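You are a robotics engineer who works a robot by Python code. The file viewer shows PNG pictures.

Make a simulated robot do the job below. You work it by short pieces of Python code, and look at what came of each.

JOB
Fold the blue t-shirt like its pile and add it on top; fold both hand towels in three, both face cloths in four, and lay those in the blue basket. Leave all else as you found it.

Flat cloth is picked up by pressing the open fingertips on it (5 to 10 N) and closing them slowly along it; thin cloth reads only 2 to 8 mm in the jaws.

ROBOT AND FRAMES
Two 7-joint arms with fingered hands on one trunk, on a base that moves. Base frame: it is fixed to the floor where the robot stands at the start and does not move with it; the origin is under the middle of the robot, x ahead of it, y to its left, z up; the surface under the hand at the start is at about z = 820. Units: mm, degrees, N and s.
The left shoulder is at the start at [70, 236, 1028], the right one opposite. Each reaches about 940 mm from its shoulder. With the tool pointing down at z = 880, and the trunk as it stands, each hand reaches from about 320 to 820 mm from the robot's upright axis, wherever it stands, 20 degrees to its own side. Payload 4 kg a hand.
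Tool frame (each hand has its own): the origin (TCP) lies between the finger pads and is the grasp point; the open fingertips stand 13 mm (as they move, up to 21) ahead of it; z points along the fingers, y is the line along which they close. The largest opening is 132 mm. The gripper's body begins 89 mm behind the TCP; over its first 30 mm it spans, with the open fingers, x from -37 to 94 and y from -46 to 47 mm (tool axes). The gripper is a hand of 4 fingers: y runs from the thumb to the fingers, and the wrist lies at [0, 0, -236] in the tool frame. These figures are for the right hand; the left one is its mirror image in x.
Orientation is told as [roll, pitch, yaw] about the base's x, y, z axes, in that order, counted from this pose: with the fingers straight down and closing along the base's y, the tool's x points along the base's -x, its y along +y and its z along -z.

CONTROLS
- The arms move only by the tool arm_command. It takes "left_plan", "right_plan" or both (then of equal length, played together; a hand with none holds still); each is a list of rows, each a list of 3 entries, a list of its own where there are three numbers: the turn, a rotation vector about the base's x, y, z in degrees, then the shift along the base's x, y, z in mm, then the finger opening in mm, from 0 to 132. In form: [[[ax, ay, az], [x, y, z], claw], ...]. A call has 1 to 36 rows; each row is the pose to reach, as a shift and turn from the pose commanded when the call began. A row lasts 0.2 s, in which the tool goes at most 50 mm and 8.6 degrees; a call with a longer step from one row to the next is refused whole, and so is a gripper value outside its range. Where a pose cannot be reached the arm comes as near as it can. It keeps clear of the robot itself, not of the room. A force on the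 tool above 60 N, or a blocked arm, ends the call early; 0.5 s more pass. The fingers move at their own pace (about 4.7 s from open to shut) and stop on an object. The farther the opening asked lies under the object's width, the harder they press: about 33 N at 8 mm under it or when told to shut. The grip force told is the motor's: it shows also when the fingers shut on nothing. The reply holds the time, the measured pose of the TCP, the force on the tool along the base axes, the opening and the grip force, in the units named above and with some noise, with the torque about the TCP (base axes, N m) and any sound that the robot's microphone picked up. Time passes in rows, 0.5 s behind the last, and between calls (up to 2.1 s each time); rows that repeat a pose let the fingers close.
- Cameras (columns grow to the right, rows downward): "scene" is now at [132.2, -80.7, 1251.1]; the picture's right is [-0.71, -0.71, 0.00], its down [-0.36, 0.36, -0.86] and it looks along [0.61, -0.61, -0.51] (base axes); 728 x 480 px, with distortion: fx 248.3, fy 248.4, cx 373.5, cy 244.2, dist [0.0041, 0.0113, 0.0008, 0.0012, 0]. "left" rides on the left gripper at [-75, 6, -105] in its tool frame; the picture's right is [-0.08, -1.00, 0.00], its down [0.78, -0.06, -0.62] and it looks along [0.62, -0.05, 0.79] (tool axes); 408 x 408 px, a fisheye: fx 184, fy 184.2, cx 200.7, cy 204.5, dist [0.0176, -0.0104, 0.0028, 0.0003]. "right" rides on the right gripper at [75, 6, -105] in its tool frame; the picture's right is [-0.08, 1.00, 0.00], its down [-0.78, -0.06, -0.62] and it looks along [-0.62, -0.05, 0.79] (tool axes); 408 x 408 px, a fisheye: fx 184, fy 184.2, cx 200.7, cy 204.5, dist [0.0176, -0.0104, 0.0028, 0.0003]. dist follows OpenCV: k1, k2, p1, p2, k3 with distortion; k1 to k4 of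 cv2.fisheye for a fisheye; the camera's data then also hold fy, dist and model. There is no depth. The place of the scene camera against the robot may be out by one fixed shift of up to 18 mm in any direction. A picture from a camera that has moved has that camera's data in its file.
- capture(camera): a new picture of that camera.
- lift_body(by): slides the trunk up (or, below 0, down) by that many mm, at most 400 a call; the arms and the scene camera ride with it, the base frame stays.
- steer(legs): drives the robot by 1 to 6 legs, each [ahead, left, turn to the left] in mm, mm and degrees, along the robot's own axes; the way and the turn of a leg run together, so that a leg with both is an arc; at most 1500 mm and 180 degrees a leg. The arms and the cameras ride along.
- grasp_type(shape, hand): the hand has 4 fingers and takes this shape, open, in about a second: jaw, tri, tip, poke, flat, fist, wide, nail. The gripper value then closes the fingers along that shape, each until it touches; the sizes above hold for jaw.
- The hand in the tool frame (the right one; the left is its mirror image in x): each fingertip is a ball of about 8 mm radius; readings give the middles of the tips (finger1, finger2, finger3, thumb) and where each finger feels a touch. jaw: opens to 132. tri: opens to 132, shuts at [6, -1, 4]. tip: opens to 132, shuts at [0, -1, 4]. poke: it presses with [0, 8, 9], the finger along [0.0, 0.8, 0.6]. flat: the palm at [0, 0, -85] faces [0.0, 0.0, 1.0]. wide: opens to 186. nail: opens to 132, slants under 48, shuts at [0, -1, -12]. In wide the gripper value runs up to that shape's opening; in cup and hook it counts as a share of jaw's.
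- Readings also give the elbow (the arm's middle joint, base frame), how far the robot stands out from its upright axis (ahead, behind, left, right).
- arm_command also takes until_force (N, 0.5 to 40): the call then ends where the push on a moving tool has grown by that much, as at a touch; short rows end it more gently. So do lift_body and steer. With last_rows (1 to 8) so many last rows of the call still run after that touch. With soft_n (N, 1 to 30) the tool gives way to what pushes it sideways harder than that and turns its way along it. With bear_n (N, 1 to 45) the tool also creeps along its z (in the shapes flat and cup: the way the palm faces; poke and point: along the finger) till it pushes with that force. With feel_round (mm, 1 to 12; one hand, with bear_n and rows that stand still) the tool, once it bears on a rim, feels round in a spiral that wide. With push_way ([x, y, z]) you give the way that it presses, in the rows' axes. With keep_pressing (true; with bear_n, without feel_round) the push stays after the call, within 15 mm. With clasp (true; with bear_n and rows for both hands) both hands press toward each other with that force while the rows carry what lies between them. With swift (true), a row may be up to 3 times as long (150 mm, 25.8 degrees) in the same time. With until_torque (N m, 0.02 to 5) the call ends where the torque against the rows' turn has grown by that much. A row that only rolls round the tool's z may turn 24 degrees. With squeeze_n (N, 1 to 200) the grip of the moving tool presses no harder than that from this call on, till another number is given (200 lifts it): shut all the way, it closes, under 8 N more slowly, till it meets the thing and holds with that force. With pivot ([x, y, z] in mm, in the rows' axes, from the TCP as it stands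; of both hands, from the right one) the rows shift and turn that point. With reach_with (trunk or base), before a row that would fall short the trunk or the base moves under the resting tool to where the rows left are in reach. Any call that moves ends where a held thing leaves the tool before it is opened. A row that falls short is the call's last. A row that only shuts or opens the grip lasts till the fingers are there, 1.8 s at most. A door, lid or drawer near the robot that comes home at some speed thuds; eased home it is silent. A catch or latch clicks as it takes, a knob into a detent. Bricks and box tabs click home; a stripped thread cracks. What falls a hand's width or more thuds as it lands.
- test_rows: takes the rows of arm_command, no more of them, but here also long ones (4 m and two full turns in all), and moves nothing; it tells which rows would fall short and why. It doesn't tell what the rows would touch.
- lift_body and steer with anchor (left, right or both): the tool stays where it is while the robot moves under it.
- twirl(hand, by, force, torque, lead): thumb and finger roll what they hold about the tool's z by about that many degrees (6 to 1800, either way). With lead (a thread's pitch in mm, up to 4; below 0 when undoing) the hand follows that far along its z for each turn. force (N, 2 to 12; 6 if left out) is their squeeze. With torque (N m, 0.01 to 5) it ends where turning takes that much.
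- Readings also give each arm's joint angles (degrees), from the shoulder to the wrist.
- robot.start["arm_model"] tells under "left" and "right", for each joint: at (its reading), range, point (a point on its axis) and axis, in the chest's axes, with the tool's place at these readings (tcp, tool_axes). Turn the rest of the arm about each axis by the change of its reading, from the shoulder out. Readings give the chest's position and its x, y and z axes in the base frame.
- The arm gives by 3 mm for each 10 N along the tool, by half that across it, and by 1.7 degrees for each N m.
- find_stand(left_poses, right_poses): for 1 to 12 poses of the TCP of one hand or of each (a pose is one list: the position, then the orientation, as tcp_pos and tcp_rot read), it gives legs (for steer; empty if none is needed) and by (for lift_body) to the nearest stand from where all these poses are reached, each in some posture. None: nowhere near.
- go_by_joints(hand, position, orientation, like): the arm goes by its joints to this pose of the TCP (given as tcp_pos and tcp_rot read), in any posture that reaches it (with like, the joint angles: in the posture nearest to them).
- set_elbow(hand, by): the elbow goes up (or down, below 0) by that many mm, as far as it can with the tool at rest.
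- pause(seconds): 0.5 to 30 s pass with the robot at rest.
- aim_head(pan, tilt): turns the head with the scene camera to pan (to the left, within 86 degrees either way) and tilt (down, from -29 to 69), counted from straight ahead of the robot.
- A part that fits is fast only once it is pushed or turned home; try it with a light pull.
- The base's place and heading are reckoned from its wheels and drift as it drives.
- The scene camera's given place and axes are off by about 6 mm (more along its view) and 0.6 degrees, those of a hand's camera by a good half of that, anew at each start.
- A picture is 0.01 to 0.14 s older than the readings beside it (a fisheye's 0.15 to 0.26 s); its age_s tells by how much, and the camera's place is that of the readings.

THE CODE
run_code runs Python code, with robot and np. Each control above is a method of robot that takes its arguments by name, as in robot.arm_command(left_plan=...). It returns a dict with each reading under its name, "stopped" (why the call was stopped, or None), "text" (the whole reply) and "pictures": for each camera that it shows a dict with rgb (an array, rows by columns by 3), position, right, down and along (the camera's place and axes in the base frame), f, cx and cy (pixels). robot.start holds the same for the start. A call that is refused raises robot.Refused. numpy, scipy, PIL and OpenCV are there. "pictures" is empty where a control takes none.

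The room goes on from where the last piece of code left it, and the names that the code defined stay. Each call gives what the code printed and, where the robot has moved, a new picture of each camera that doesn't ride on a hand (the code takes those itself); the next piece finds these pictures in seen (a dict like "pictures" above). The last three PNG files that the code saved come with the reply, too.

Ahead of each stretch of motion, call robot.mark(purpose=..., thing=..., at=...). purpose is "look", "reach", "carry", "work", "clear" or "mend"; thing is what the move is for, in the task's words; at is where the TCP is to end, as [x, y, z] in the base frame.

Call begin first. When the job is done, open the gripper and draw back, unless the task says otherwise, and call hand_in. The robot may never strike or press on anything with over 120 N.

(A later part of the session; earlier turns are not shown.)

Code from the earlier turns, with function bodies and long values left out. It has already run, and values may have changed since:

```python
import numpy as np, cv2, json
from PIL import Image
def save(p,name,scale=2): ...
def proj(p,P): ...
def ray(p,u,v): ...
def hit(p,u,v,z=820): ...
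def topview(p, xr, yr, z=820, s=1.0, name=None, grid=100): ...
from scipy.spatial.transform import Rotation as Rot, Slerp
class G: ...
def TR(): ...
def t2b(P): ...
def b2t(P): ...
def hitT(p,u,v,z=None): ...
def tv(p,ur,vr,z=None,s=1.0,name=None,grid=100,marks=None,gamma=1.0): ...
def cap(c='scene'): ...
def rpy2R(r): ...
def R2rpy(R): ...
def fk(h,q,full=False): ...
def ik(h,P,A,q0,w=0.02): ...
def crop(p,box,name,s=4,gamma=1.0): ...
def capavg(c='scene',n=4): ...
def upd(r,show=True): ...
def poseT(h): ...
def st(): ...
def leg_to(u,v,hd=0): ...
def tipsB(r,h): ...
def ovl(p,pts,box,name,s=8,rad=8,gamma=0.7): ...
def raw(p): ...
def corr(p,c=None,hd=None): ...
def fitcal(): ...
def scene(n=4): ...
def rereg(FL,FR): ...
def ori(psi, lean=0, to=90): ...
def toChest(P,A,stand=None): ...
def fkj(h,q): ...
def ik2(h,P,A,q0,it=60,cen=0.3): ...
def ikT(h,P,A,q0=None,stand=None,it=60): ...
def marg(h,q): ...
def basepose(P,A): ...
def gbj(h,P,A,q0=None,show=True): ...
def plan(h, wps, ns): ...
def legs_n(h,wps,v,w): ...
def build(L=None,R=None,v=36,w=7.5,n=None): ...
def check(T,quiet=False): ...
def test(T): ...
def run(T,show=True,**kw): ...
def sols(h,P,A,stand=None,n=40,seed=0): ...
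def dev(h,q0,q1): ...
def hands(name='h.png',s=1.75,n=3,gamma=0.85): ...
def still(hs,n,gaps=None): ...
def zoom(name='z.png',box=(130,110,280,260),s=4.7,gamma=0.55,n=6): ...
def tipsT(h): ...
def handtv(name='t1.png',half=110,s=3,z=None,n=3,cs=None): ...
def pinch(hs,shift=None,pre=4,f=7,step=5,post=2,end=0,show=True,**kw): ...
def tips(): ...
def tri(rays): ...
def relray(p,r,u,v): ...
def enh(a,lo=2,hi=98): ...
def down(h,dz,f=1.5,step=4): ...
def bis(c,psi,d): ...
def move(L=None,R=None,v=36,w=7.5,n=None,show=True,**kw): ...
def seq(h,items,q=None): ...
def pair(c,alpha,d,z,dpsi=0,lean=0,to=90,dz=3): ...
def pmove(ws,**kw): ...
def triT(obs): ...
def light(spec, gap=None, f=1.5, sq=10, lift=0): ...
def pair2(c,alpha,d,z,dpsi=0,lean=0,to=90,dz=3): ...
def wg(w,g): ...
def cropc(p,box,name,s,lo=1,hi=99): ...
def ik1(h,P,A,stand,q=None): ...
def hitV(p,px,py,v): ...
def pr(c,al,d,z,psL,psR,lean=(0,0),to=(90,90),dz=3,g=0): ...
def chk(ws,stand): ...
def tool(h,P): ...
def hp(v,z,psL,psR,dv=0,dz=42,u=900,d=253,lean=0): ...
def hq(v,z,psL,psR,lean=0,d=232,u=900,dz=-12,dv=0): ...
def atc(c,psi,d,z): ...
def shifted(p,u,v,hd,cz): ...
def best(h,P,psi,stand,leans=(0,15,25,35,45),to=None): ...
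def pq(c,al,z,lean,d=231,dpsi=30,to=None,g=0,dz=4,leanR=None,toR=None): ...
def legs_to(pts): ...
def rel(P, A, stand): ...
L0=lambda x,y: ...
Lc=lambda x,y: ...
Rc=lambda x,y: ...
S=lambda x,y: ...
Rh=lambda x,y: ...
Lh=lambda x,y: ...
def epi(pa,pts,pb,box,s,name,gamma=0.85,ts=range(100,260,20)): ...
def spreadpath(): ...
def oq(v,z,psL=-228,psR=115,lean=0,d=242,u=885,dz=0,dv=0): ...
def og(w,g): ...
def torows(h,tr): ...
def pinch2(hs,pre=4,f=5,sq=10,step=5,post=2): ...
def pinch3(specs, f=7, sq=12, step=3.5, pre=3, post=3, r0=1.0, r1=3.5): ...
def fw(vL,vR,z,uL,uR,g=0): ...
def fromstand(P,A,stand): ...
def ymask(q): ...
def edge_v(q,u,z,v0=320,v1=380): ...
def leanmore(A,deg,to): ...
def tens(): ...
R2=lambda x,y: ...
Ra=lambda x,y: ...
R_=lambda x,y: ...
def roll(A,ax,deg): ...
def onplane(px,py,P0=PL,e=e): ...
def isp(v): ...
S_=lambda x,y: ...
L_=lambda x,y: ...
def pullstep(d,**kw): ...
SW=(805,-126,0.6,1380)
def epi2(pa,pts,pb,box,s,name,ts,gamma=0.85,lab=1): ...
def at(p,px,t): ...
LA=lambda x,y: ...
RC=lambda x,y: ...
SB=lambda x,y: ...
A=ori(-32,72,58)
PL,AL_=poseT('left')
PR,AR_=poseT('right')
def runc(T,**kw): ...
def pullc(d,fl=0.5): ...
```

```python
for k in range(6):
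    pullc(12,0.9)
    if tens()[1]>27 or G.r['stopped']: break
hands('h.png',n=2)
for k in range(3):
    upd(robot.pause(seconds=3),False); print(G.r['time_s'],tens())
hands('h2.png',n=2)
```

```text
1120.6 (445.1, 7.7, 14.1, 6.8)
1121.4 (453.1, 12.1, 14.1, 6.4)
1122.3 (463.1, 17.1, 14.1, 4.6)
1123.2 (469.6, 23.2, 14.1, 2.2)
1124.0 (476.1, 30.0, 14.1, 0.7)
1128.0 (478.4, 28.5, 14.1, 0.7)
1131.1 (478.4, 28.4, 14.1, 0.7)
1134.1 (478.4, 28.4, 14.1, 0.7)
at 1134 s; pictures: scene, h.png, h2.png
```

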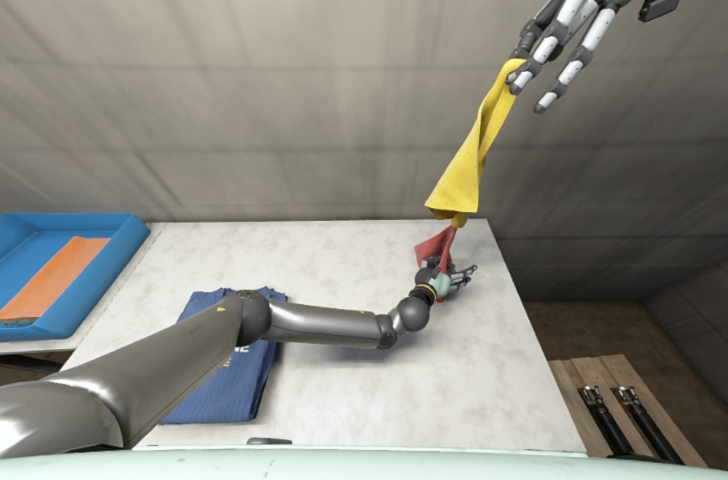

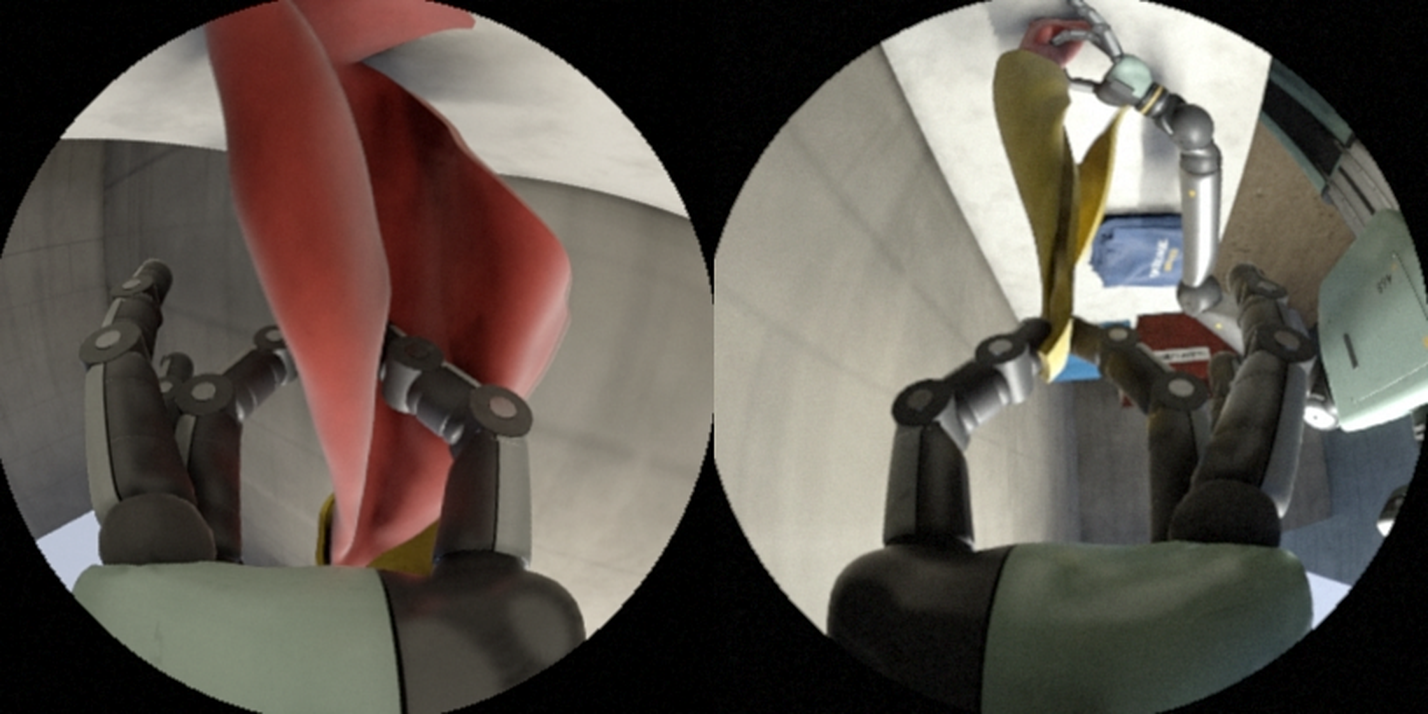

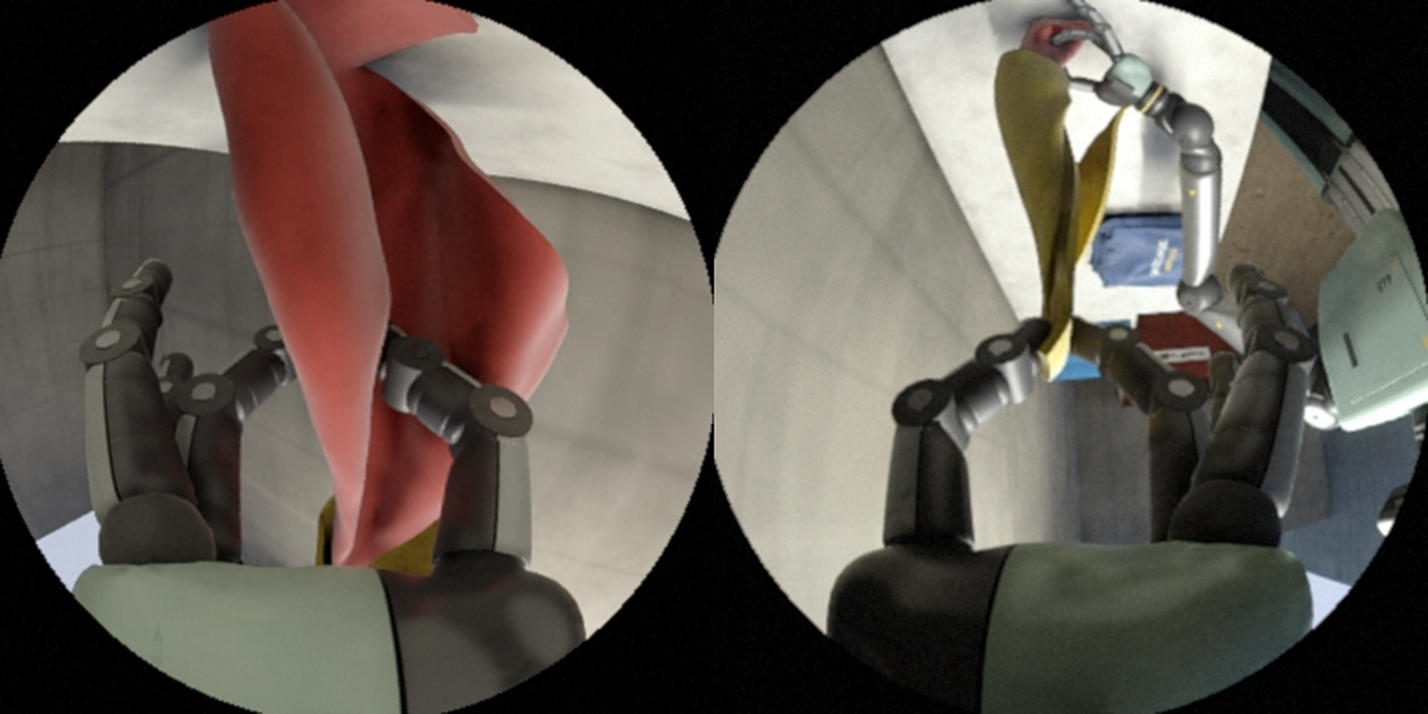

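```python
from scipy.spatial.transform import Slerp
(PL0,AL0),(PR0,AR0)=G.cmd['left'],G.cmd['right']; print(PL0.round(),PR0.round(),np.linalg.norm(PR0-PL0))
def swing(n1,M1,AL1,AR1,N,D=None):
    (PL0,AL0),(PR0,AR0)=G.cmd['left'],G.cmd['right']; D0=np.linalg.norm(PR0-PL0); D=D0 if D is None else D; n0=(PR0-PL0)/D0; M0=(PR0+PL0)/2
    n1=np.array(n1,float)/np.linalg.norm(n1); ax=np.cross(n0,n1); ang=np.arctan2(np.linalg.norm(ax),n0@n1); ax/=max(np.linalg.norm(ax),1e-9)
    sl=Slerp([0,1],Rot.from_matrix([AL0,AL1])); sr=Slerp([0,1],Rot.from_matrix([AR0,AR1])); T={'left':[],'right':[]}
    for i in range(N):
        s=(i+1)/N; s=s*s*(3-2*s)*0.6+0.4*s; n=Rot.from_rotvec(ax*ang*s).apply(n0); M=M0+(np.array(M1,float)-M0)*s; d=D0+(D-D0)*s
        T['left'].append((M-n*d/2,sl(s).as_matrix(),0)); T['right'].append((M+n*d/2,sr(s).as_matrix(),0))
    return T
T=swing((1,0,0.05),(930,420,1210),ori(-85,65,5),ori(270,68,180),22)
print(runc(T,test=True)['text'][:300])
```

```text
[1012.  432.  941.] [1006.  434. 1441.] 499.9290914292367
every row is in reach
left fingertips at the last pose, as now bent (base frame): [[627.0, -867.0, 1174.0], [694.0, -894.0, 1197.0], [622.0, -886.0, 1216.0], [713.0, -900.0, 1197.0]]
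right fingertips at the last pose, as now bent (base frame): [[445.0, -1338.0, 1200.0], [515.0, -1354.0, 1220.0], [45
at 1134 s; pictures: scene
```

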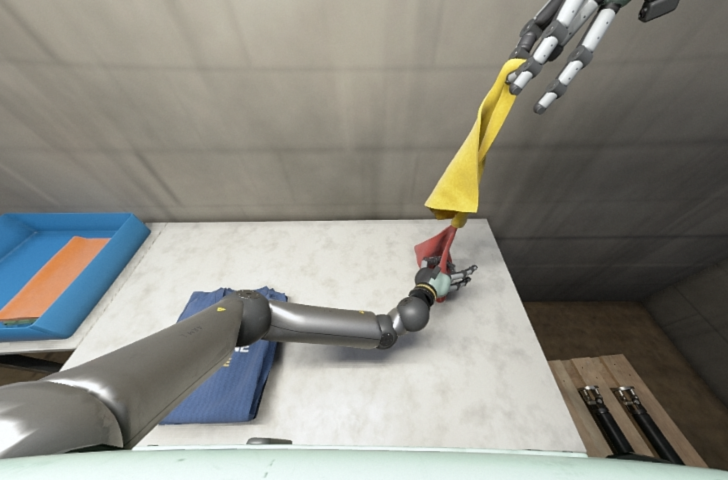

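```python
r=runc(T); st(); print(tens())
G.S=scene(4); crop(G.S,(280,130,600,330),'b.png',4.2,0.9); hands()
```

```text
t 1138.9 base uv [ 805. -126.] hd 0.6 chest z 1378.9
  left [ 691.4  418.2 1198.2] y [ 0.07 -1.   -0.01] z [ 0.91  0.07 -0.42] gap 2.2 gf 33.0 F [25.8  1.1  0.6] q [96, 63, -104, 106, -23, 39, -22]
  right [1171.   421.4 1227.2] y [ 0.01 -1.   -0.01] z [-0.93 -0.   -0.36] gap 0.0 gf 33.1 F [-25.   -1.2  -1.3] q [115, 65, -129, 69, -54, 83, -66]
(480.5, 25.7, 2.2, 0.0)
at 1140 s; pictures: scene, b.png, h.png
```

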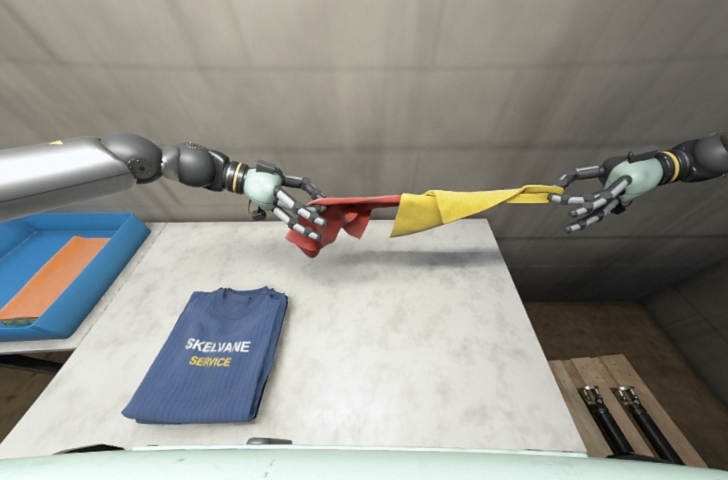

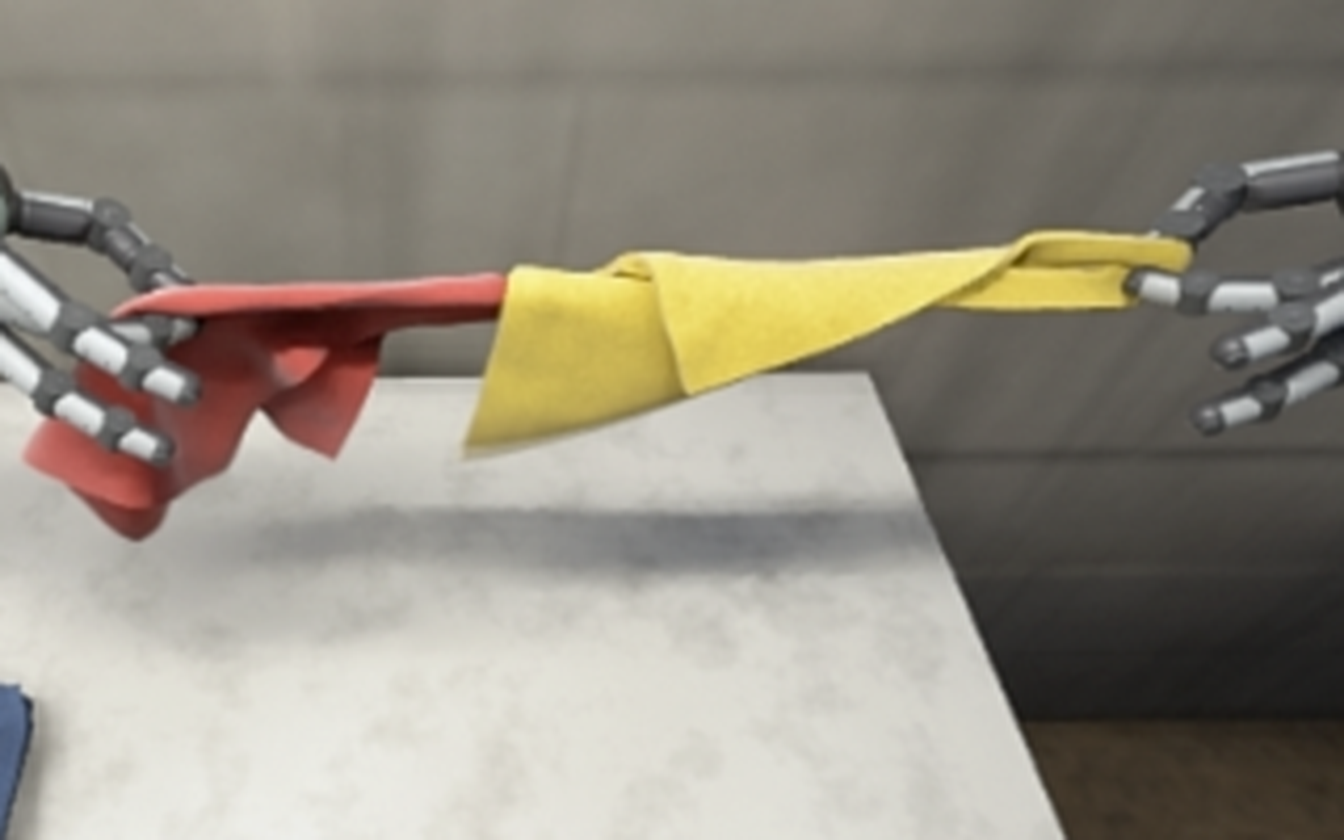

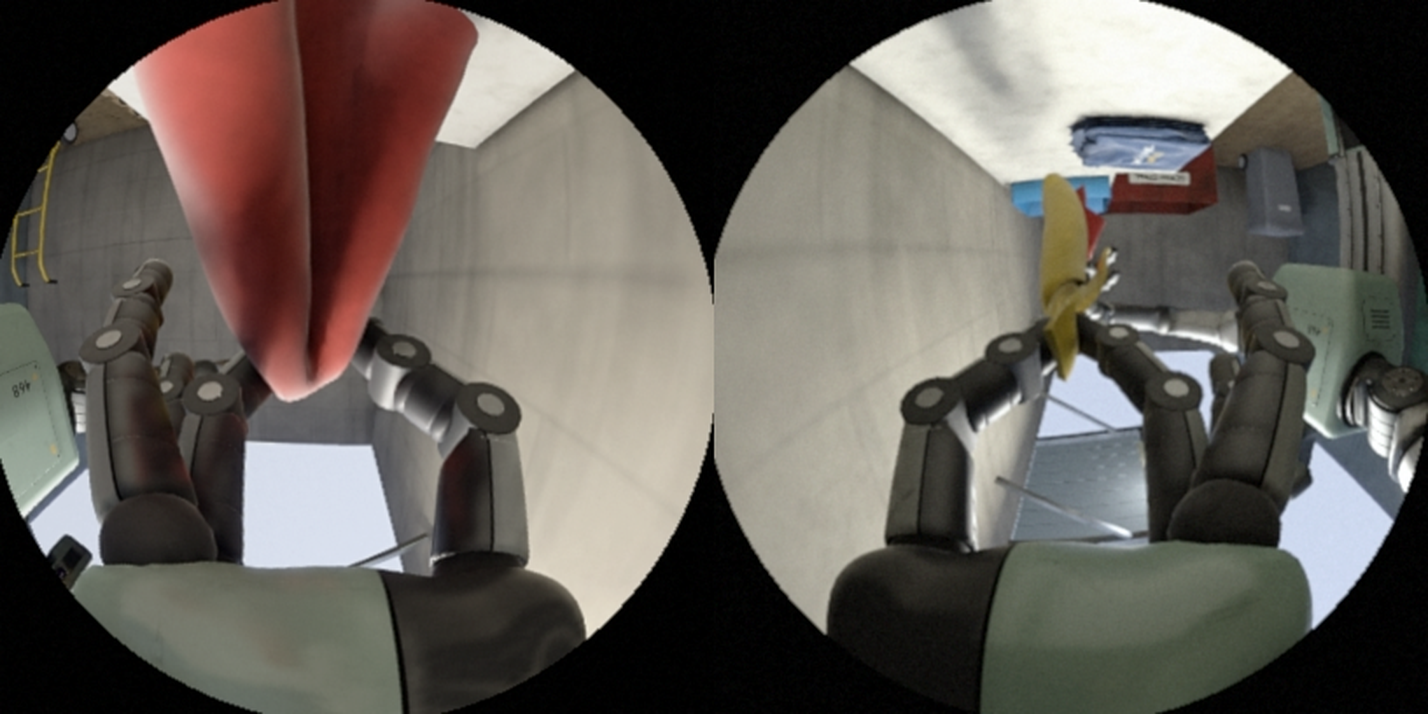

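```python
for k in range(4):
    pullc(10,0.5)
    if tens()[1]>40 or G.r['stopped']: break
if not G.r['stopped'] and tens()[1]>30:
    T=swing((0.35,0,0.94),(950,420,1190),ori(-85,75,5),ori(270,40,180),18)
    print(runc(T,test=True)['text'][:100]); r=runc(T); print(tens())
st()
G.S=scene(3); crop(G.S,(330,40,600,330),'b.png',3.6,0.9); hands()
```

```text
1141.6 (485.7, 30.5, 0.9, 0.0)
1142.3 (491.3, 35.5, 0.0, 0.0)
1143.1 (497.5, 40.6, 0.0, 0.0)
every row is in reach
left fingertips at the last pose, as now bent (base frame): [[562.0, -1036.0, 
(499.7, 34.7, 0.0, 0.0)
t 1147.3 base uv [ 805. -126.] hd 0.6 chest z 1378.9
  left [866.4 422.4 960.3] y [ 0.08 -1.   -0.01] z [ 0.97  0.08 -0.22] gap 0.0 gf 33.2 F [11.5 -0.  32.7] q [60, 32, -104, 77, 5, 34, -34]
  right [1038.5  421.1 1429.4] y [-0. -1.  0.] z [-0.64  0.   -0.77] gap 0.0 gf 33.3 F [-10.6  -0.5 -32.9] q [146, 44, -128, 80, -71, 69, -44]
at 1148 s; pictures: scene, b.png, h.png
```

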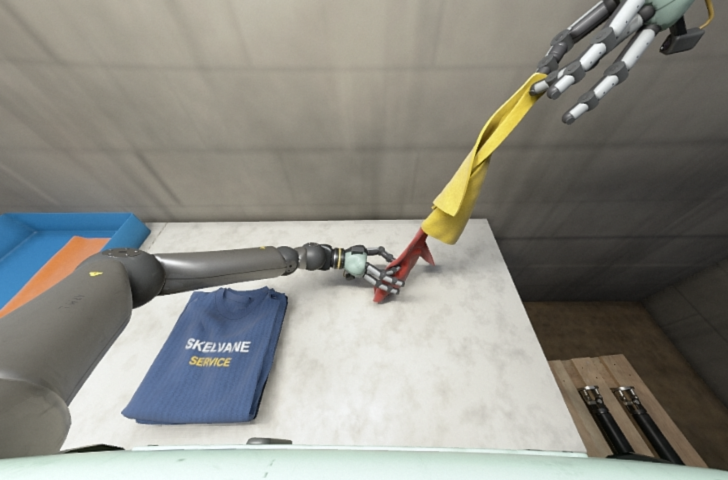

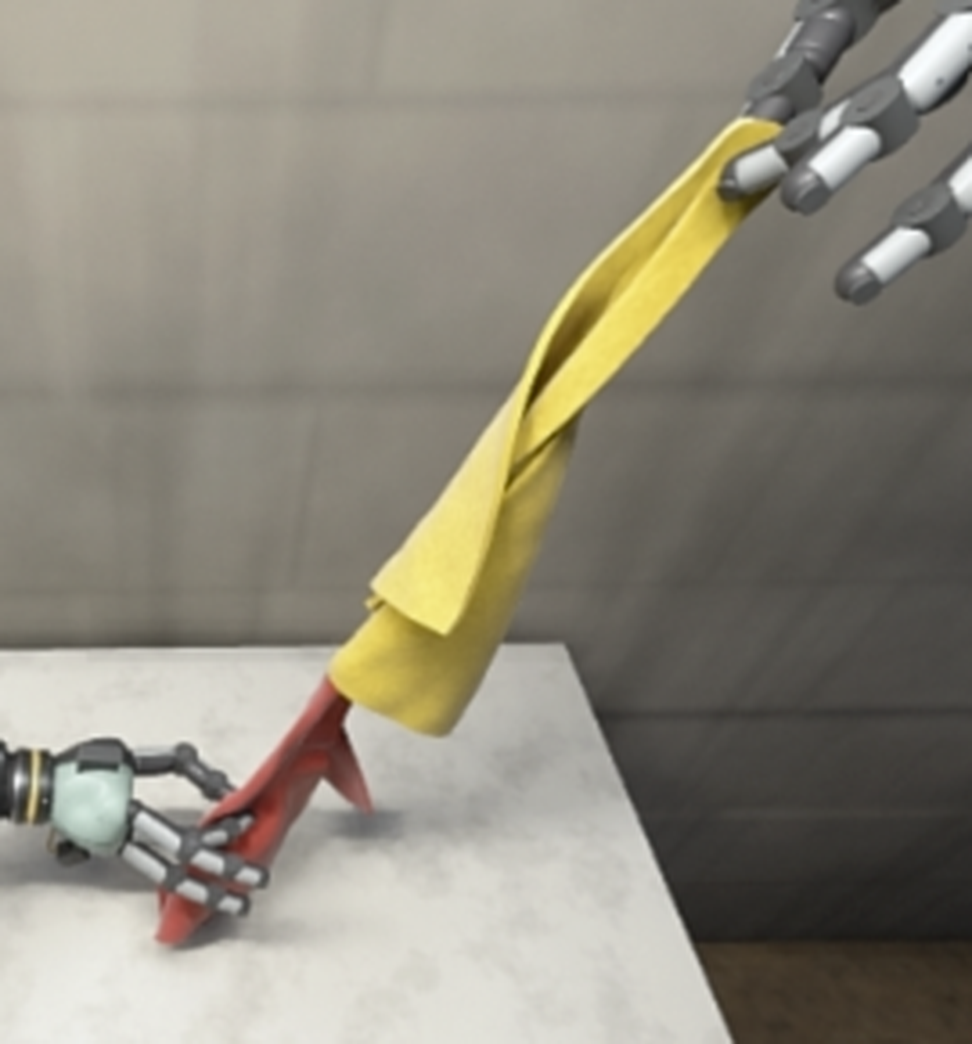

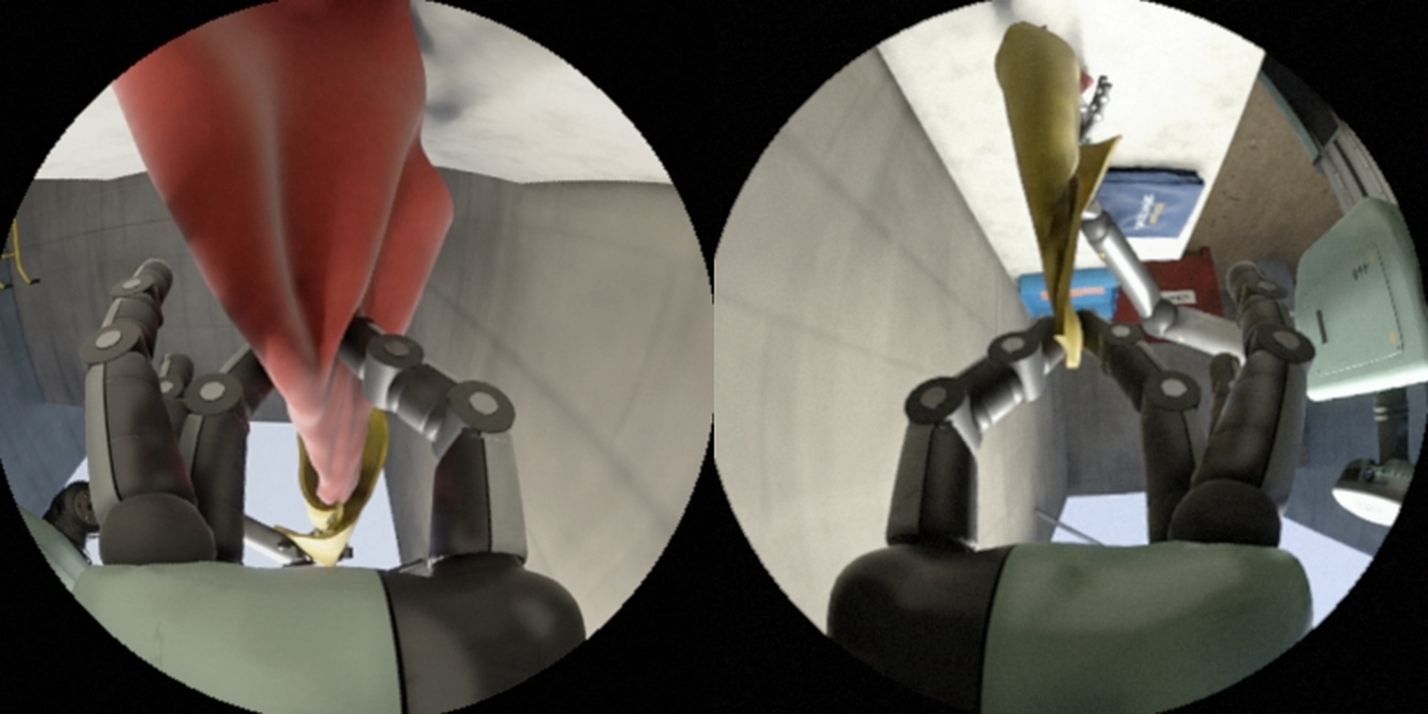

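```python
def tt():
    a=tipsT('left'); b=tipsT('right'); pa=(a[1]+a[3])/2; pb=(b[1]+b[3])/2; e=(pb-pa)/np.linalg.norm(pb-pa)
    f=float((TR().T@(np.array(G.r['left_force'])-np.array(G.r['right_force']))/2)@e); d=float(np.linalg.norm(pb-pa))
    return dict(t=G.r['time_s'],d=round(d,1),F=round(f,1),d35=round(d-(f-35)/1.0,1))
def tabs(name):
    L=capavg('left',2); R=capavg('right',2)
    return np.hstack([np.array(Image.fromarray(p['rgb']).crop((160,160,250,320)).resize((270,480),Image.LANCZOS)) for p in (L,R)])
ims=[tabs('')]; print(tt())
for k in range(3):
    if k%2==0: T=swing((1,0,-0.1),(930,420,1210),ori(-85,65,5),ori(270,68,180),18)
    else: T=swing((0.35,0,0.94),(950,420,1190),ori(-85,75,5),ori(270,40,180),18)
    r=runc(T); print(tt()); ims.append(tabs(''))
    if r['stopped'] or tt()['F']<15: break
Image.fromarray(np.vstack([np.hstack(ims[:2]),np.hstack(ims[2:])]) if len(ims)==4 else np.hstack(ims)).save('a.png')
G.S=scene(3); crop(G.S,(280,130,600,330),'b.png',4.2,0.9)
```

```text
{'t': 1147.3, 'd': 493.3, 'F': 34.6, 'd35': 493.7}
{'t': 1152.6, 'd': 491.0, 'F': 34.3, 'd35': 491.8}
{'t': 1157.0, 'd': 495.8, 'F': 32.1, 'd35': 498.7}
{'t': 1161.3, 'd': 491.8, 'F': 31.9, 'd35': 494.9}
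at 1162 s; pictures: scene, a.png, b.png
```

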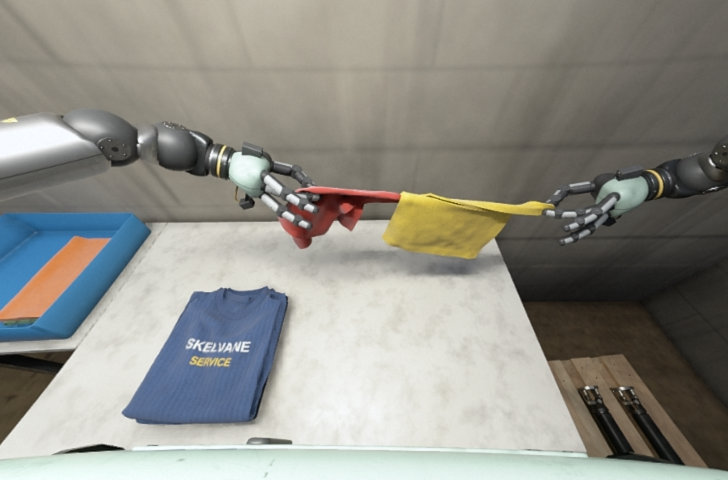

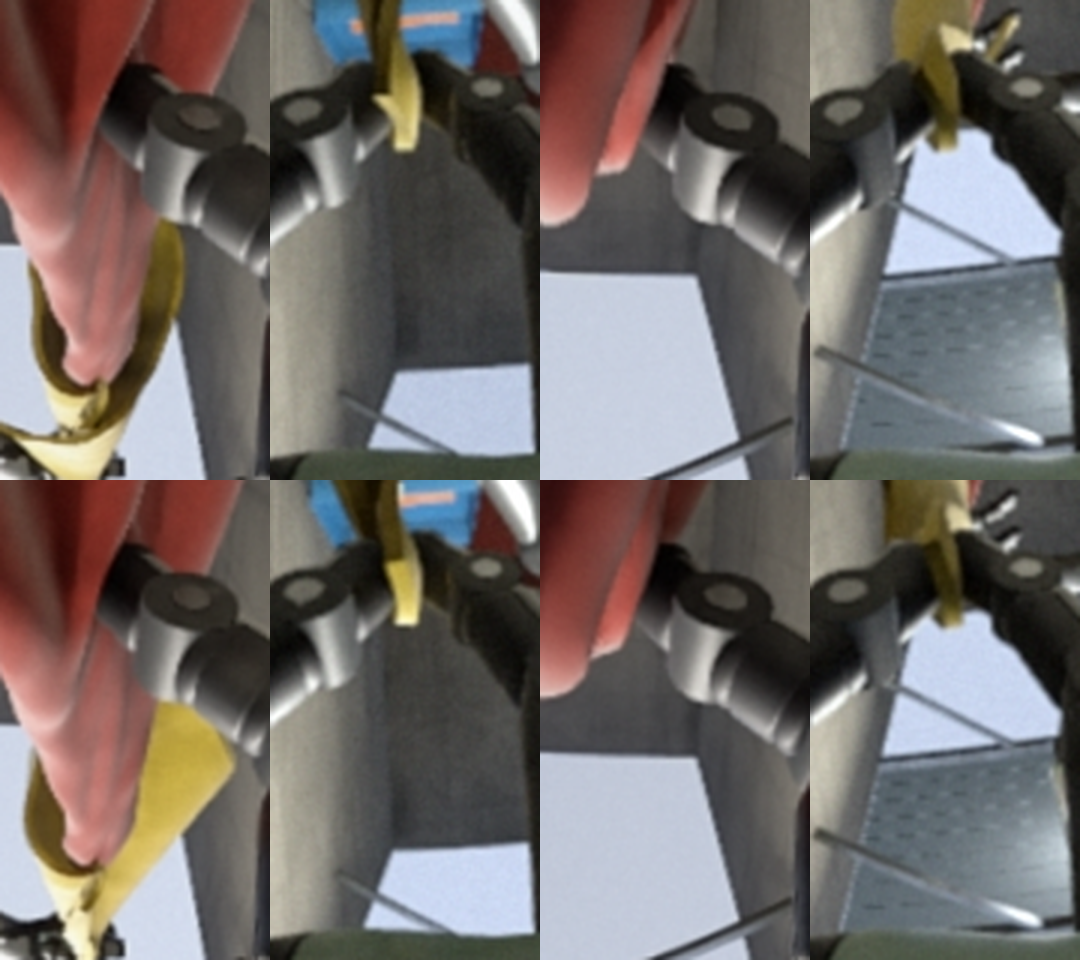

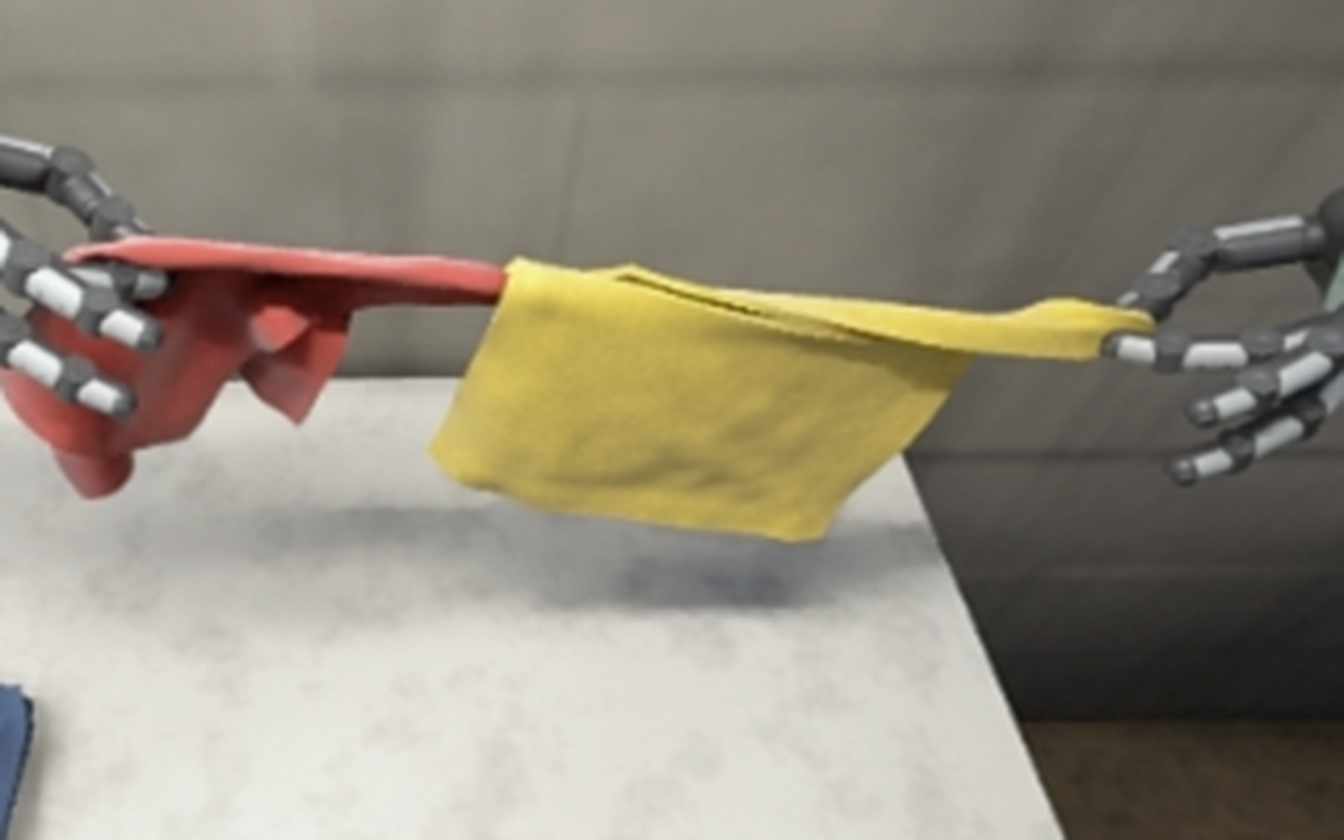

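```python
(PL0,AL0),(PR0,AR0)=G.cmd['left'],G.cmd['right']; print(PL0.round(),PR0.round())
N=26; T={'left':[],'right':[]}
PL1=np.array([712,420,1225.]); PR1=np.array([1152,420,1225.])
for i in range(N):
    s=min(1,(i+1)/8); s2=np.clip((i-1)/(N-2),0,1)
    T['left'].append((PL0+(PL1-PL0)*s,AL0,0)); T['right'].append((PR0+(PR1-PR0)*s,ori(270-175*s2,68-16*s2,180),0))
def runc(T,**kw):
    Tm=TR(); plans={}
    for h,tr in T.items():
        P0,A0=G.cmd[h]; out=[]; prev=np.zeros(3)
        for P,A,g in tr:
            rv=Rot.from_matrix(A@A0.T).as_rotvec(); a=np.linalg.norm(rv)
            if a>1e-6:
                alt=rv*(1-2*np.pi/a)
                if np.linalg.norm(alt-prev)<np.linalg.norm(rv-prev): rv=alt
            prev=rv; out.append([np.round(np.degrees(Tm@rv),2).tolist(),np.round(Tm@(np.array(P,float)-P0),1).tolist(),float(g)])
        plans[h+'_plan']=out
    if kw.pop('test',False): return robot.test_rows(**plans)
    r=robot.arm_command(**plans,**kw); upd(r,False)
    for h,tr in T.items(): G.cmd[h]=(np.array(tr[-1][0],float),tr[-1][1])
    if r['stopped']: print('STOPPED',r['stopped'])
    return r
t=runc(T,test=True)['text']; print(t[:200])
if 'short' not in t:
    robot.mark(purpose='work',thing='yellow face cloth',at=t2b(PR1).tolist())
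    runc(T,squeeze_n=22); st(); print(tens())
    robot.pause(seconds=0.6)
    G.S=scene(4); crop(G.S,(270,130,600,340),'b.png',4.2,0.9); hands()
```

```text
[ 666.  420. 1236.] [1194.  420. 1184.]
every row is in reach
left fingertips at the last pose, as now bent (base frame): [[616.0, -897.0, 1202.0], [672.0, -930.0, 1220.0], [610.0, -915.0, 1244.0], [690.0, -926.0, 1224.0]]
right fingertips 
t 1168.4 base uv [ 805. -126.] hd 0.6 chest z 1379.8
  left [ 711.7  420.2 1225.1] y [ 0.08 -1.   -0.01] z [ 0.9   0.08 -0.42] gap 0.0 gf 22.2 F [ 1.6  0.4 -0.4] q [99, 62, -105, 108, -22, 36, -18]
  right [1151.9  420.7 1224.3] y [-0.05  1.    0.07] z [-0.79  0.   -0.62] gap 0.0 gf 22.0 F [-1.  -0.6 -0.1] q [114, 64, -115, 75, -75, 62, 104]
(440.2, 1.6, 0.0, 0.0)
at 1169 s; pictures: scene, b.png, h.png
```

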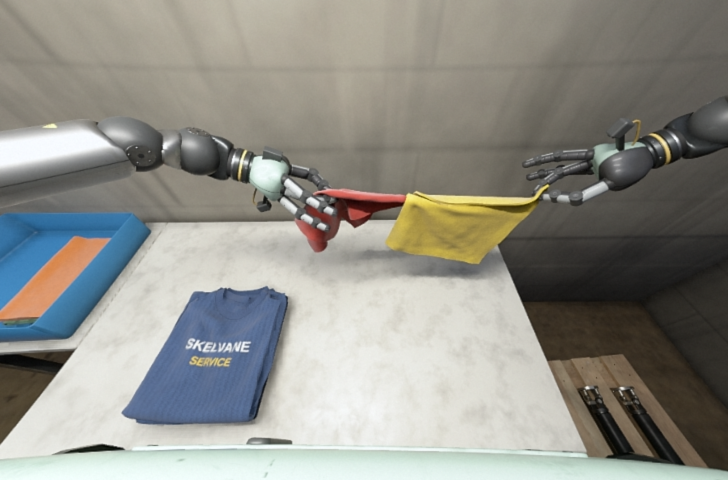

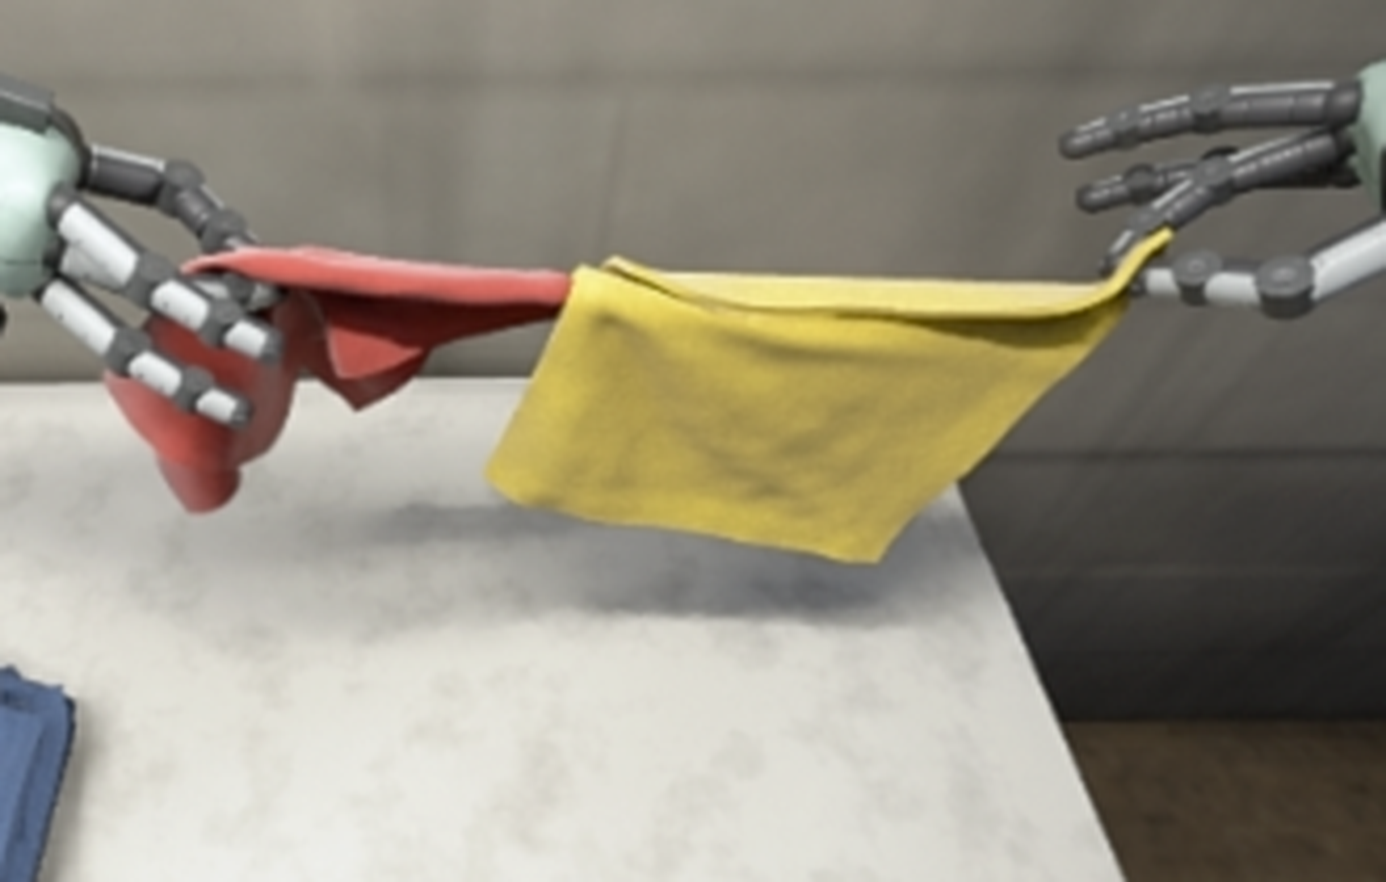

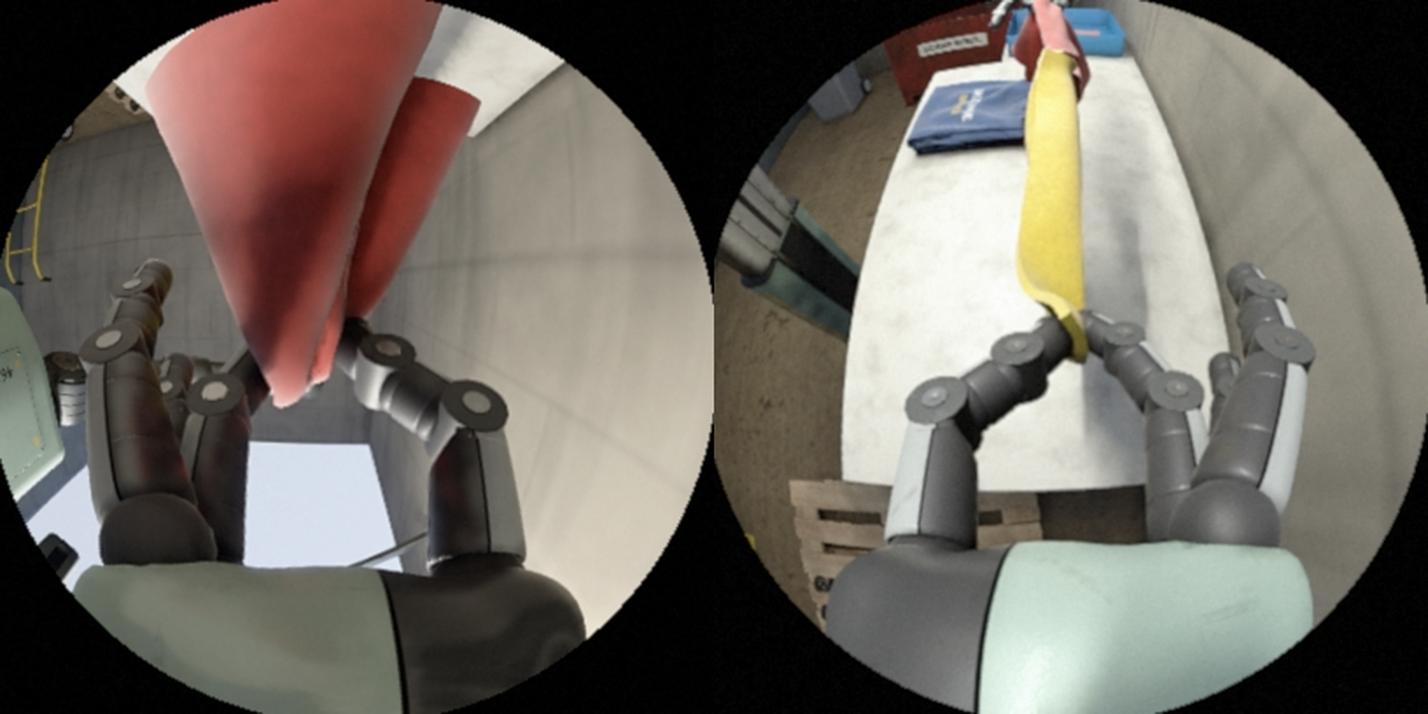

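```python
D=np.linalg.norm(G.cmd['right'][0]-G.cmd['left'][0]); print(D)
n1=np.array([np.cos(np.radians(75)),np.sin(np.radians(75)),0.05]); n1/=np.linalg.norm(n1); M=np.array([940,375,1130])
print((M-n1*D/2).round(),(M+n1*D/2).round())
for A in [ori(-50,25,20),ori(-40,35,30),ori(-30,20,50)]: seq('left',[(SW,(M-n1*D/2).round(),A)])
for A in [ori(140,20,180),ori(150,15,200),ori(160,10,220)]: seq('right',[(SW,(M+n1*D/2).round(),A)])
```

```text
440.0
[ 883.  163. 1119.] [ 997.  587. 1141.]
   left (805, -126, 0.6, 1380) [ 883.  163. 1119.] err 0 0 m 3 [115, 8, -103, 141, -53, -13, 80]
   left (805, -126, 0.6, 1380) [ 883.  163. 1119.] err 14 1 m 1 [88, 8, -87, 143, -83, -30, 92]
   left (805, -126, 0.6, 1380) [ 883.  163. 1119.] err 0 0 m 7 [125, -6, -102, 137, -58, -7, 113]
   right (805, -126, 0.6, 1380) [ 997.  587. 1141.] err 0 0 m 17 [107, 17, -130, 45, -61, 53, 78]
   right (805, -126, 0.6, 1380) [ 997.  587. 1141.] err 2 0 m 1 [105, 6, -146, 33, -62, 68, 66]
   right (805, -126, 0.6, 1380) [ 997.  587. 1141.] err 9 2 m 1 [105, 3, -146, 33, -69, 63, 53]
at 1169 s; pictures: none, as the robot has not moved
```

```python
n1=np.array([np.cos(np.radians(68)),np.sin(np.radians(68)),0.05])
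T=swing(n1,(935,385,1130),ori(-55,28,15),ori(138,22,180),16,D=440)
t=runc(T,test=True)['text']; print(t[:200])
if 'short' not in t:
    robot.mark(purpose='work',thing='face cloths',at=t2b(T['right'][-1][0]).tolist())
    runc(T); st(); print(tens())
    robot.pause(seconds=0.5)
    G.S=scene(5); crop(G.S,(350,130,530,390),'b.png',4.4,0.9); hands()
```

```text
left hand would fall short: row 11, 12, 13, 14 (row 11: joint 4, 5 at its end (1 is at the shoulder); short by 13.0 mm and 2.0 degrees; another posture of the arm reaches the last pose; with reach_wit
at 1169 s; pictures: scene
```

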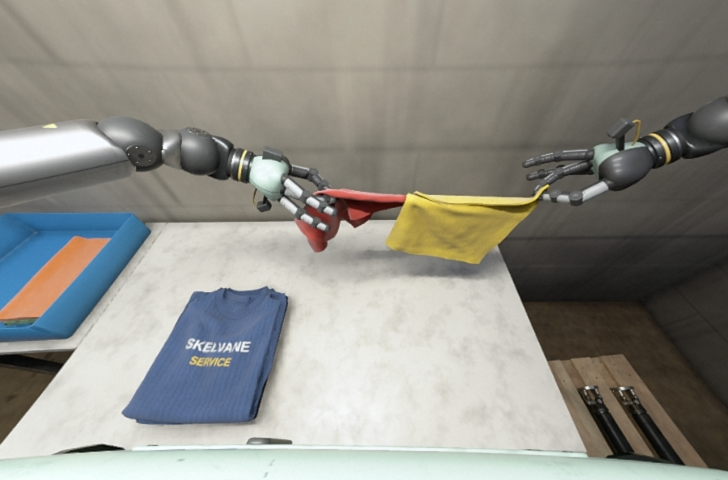

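```python
for M,AL1,AR1 in [((960,400,1100),ori(-70,22,0),ori(130,22,170)),((970,405,1080),ori(-70,15,0),ori(130,25,160))]:
    T=swing(n1,M,AL1,AR1,16,D=440)
    t=runc(T,test=True)['text']; print(t[:200])
    if 'short' not in t: break
if 'short' not in t:
    robot.mark(purpose='work',thing='face cloths',at=t2b(T['right'][-1][0]).tolist())
    runc(T); st(); print(tens())
    robot.pause(seconds=0.5)
    G.S=scene(5); crop(G.S,(360,140,540,400),'b.png',4.4,0.9); hands()
```

```text
every row is in reach
left fingertips at the last pose, as now bent (base frame): [[343.0, -974.0, 1087.0], [404.0, -1001.0, 1082.0], [343.0, -1017.0, 1103.0], [421.0, -998.0, 1088.0]]
right fingertip
t 1172.9 base uv [ 805. -126.] hd 0.6 chest z 1378.7
  left [ 878.2  198.7 1089.3] y [ 0.32 -0.94  0.12] z [ 0.38  0.01 -0.93] gap 0.0 gf 22.3 F [ 2.1  5.1 -0.2] q [106, 16, -105, 132, -52, -5, 44]
  right [1042.3  603.9 1109. ] y [-0.59  0.76  0.28] z [-0.37  0.06 -0.93] gap 0.0 gf 22.0 F [-1.4 -5.7 -0.5] q [104, 22, -131, 45, -54, 51, 87]
(437.6, 5.5, 0.0, 0.0)
at 1174 s; pictures: scene, b.png, h.png
```

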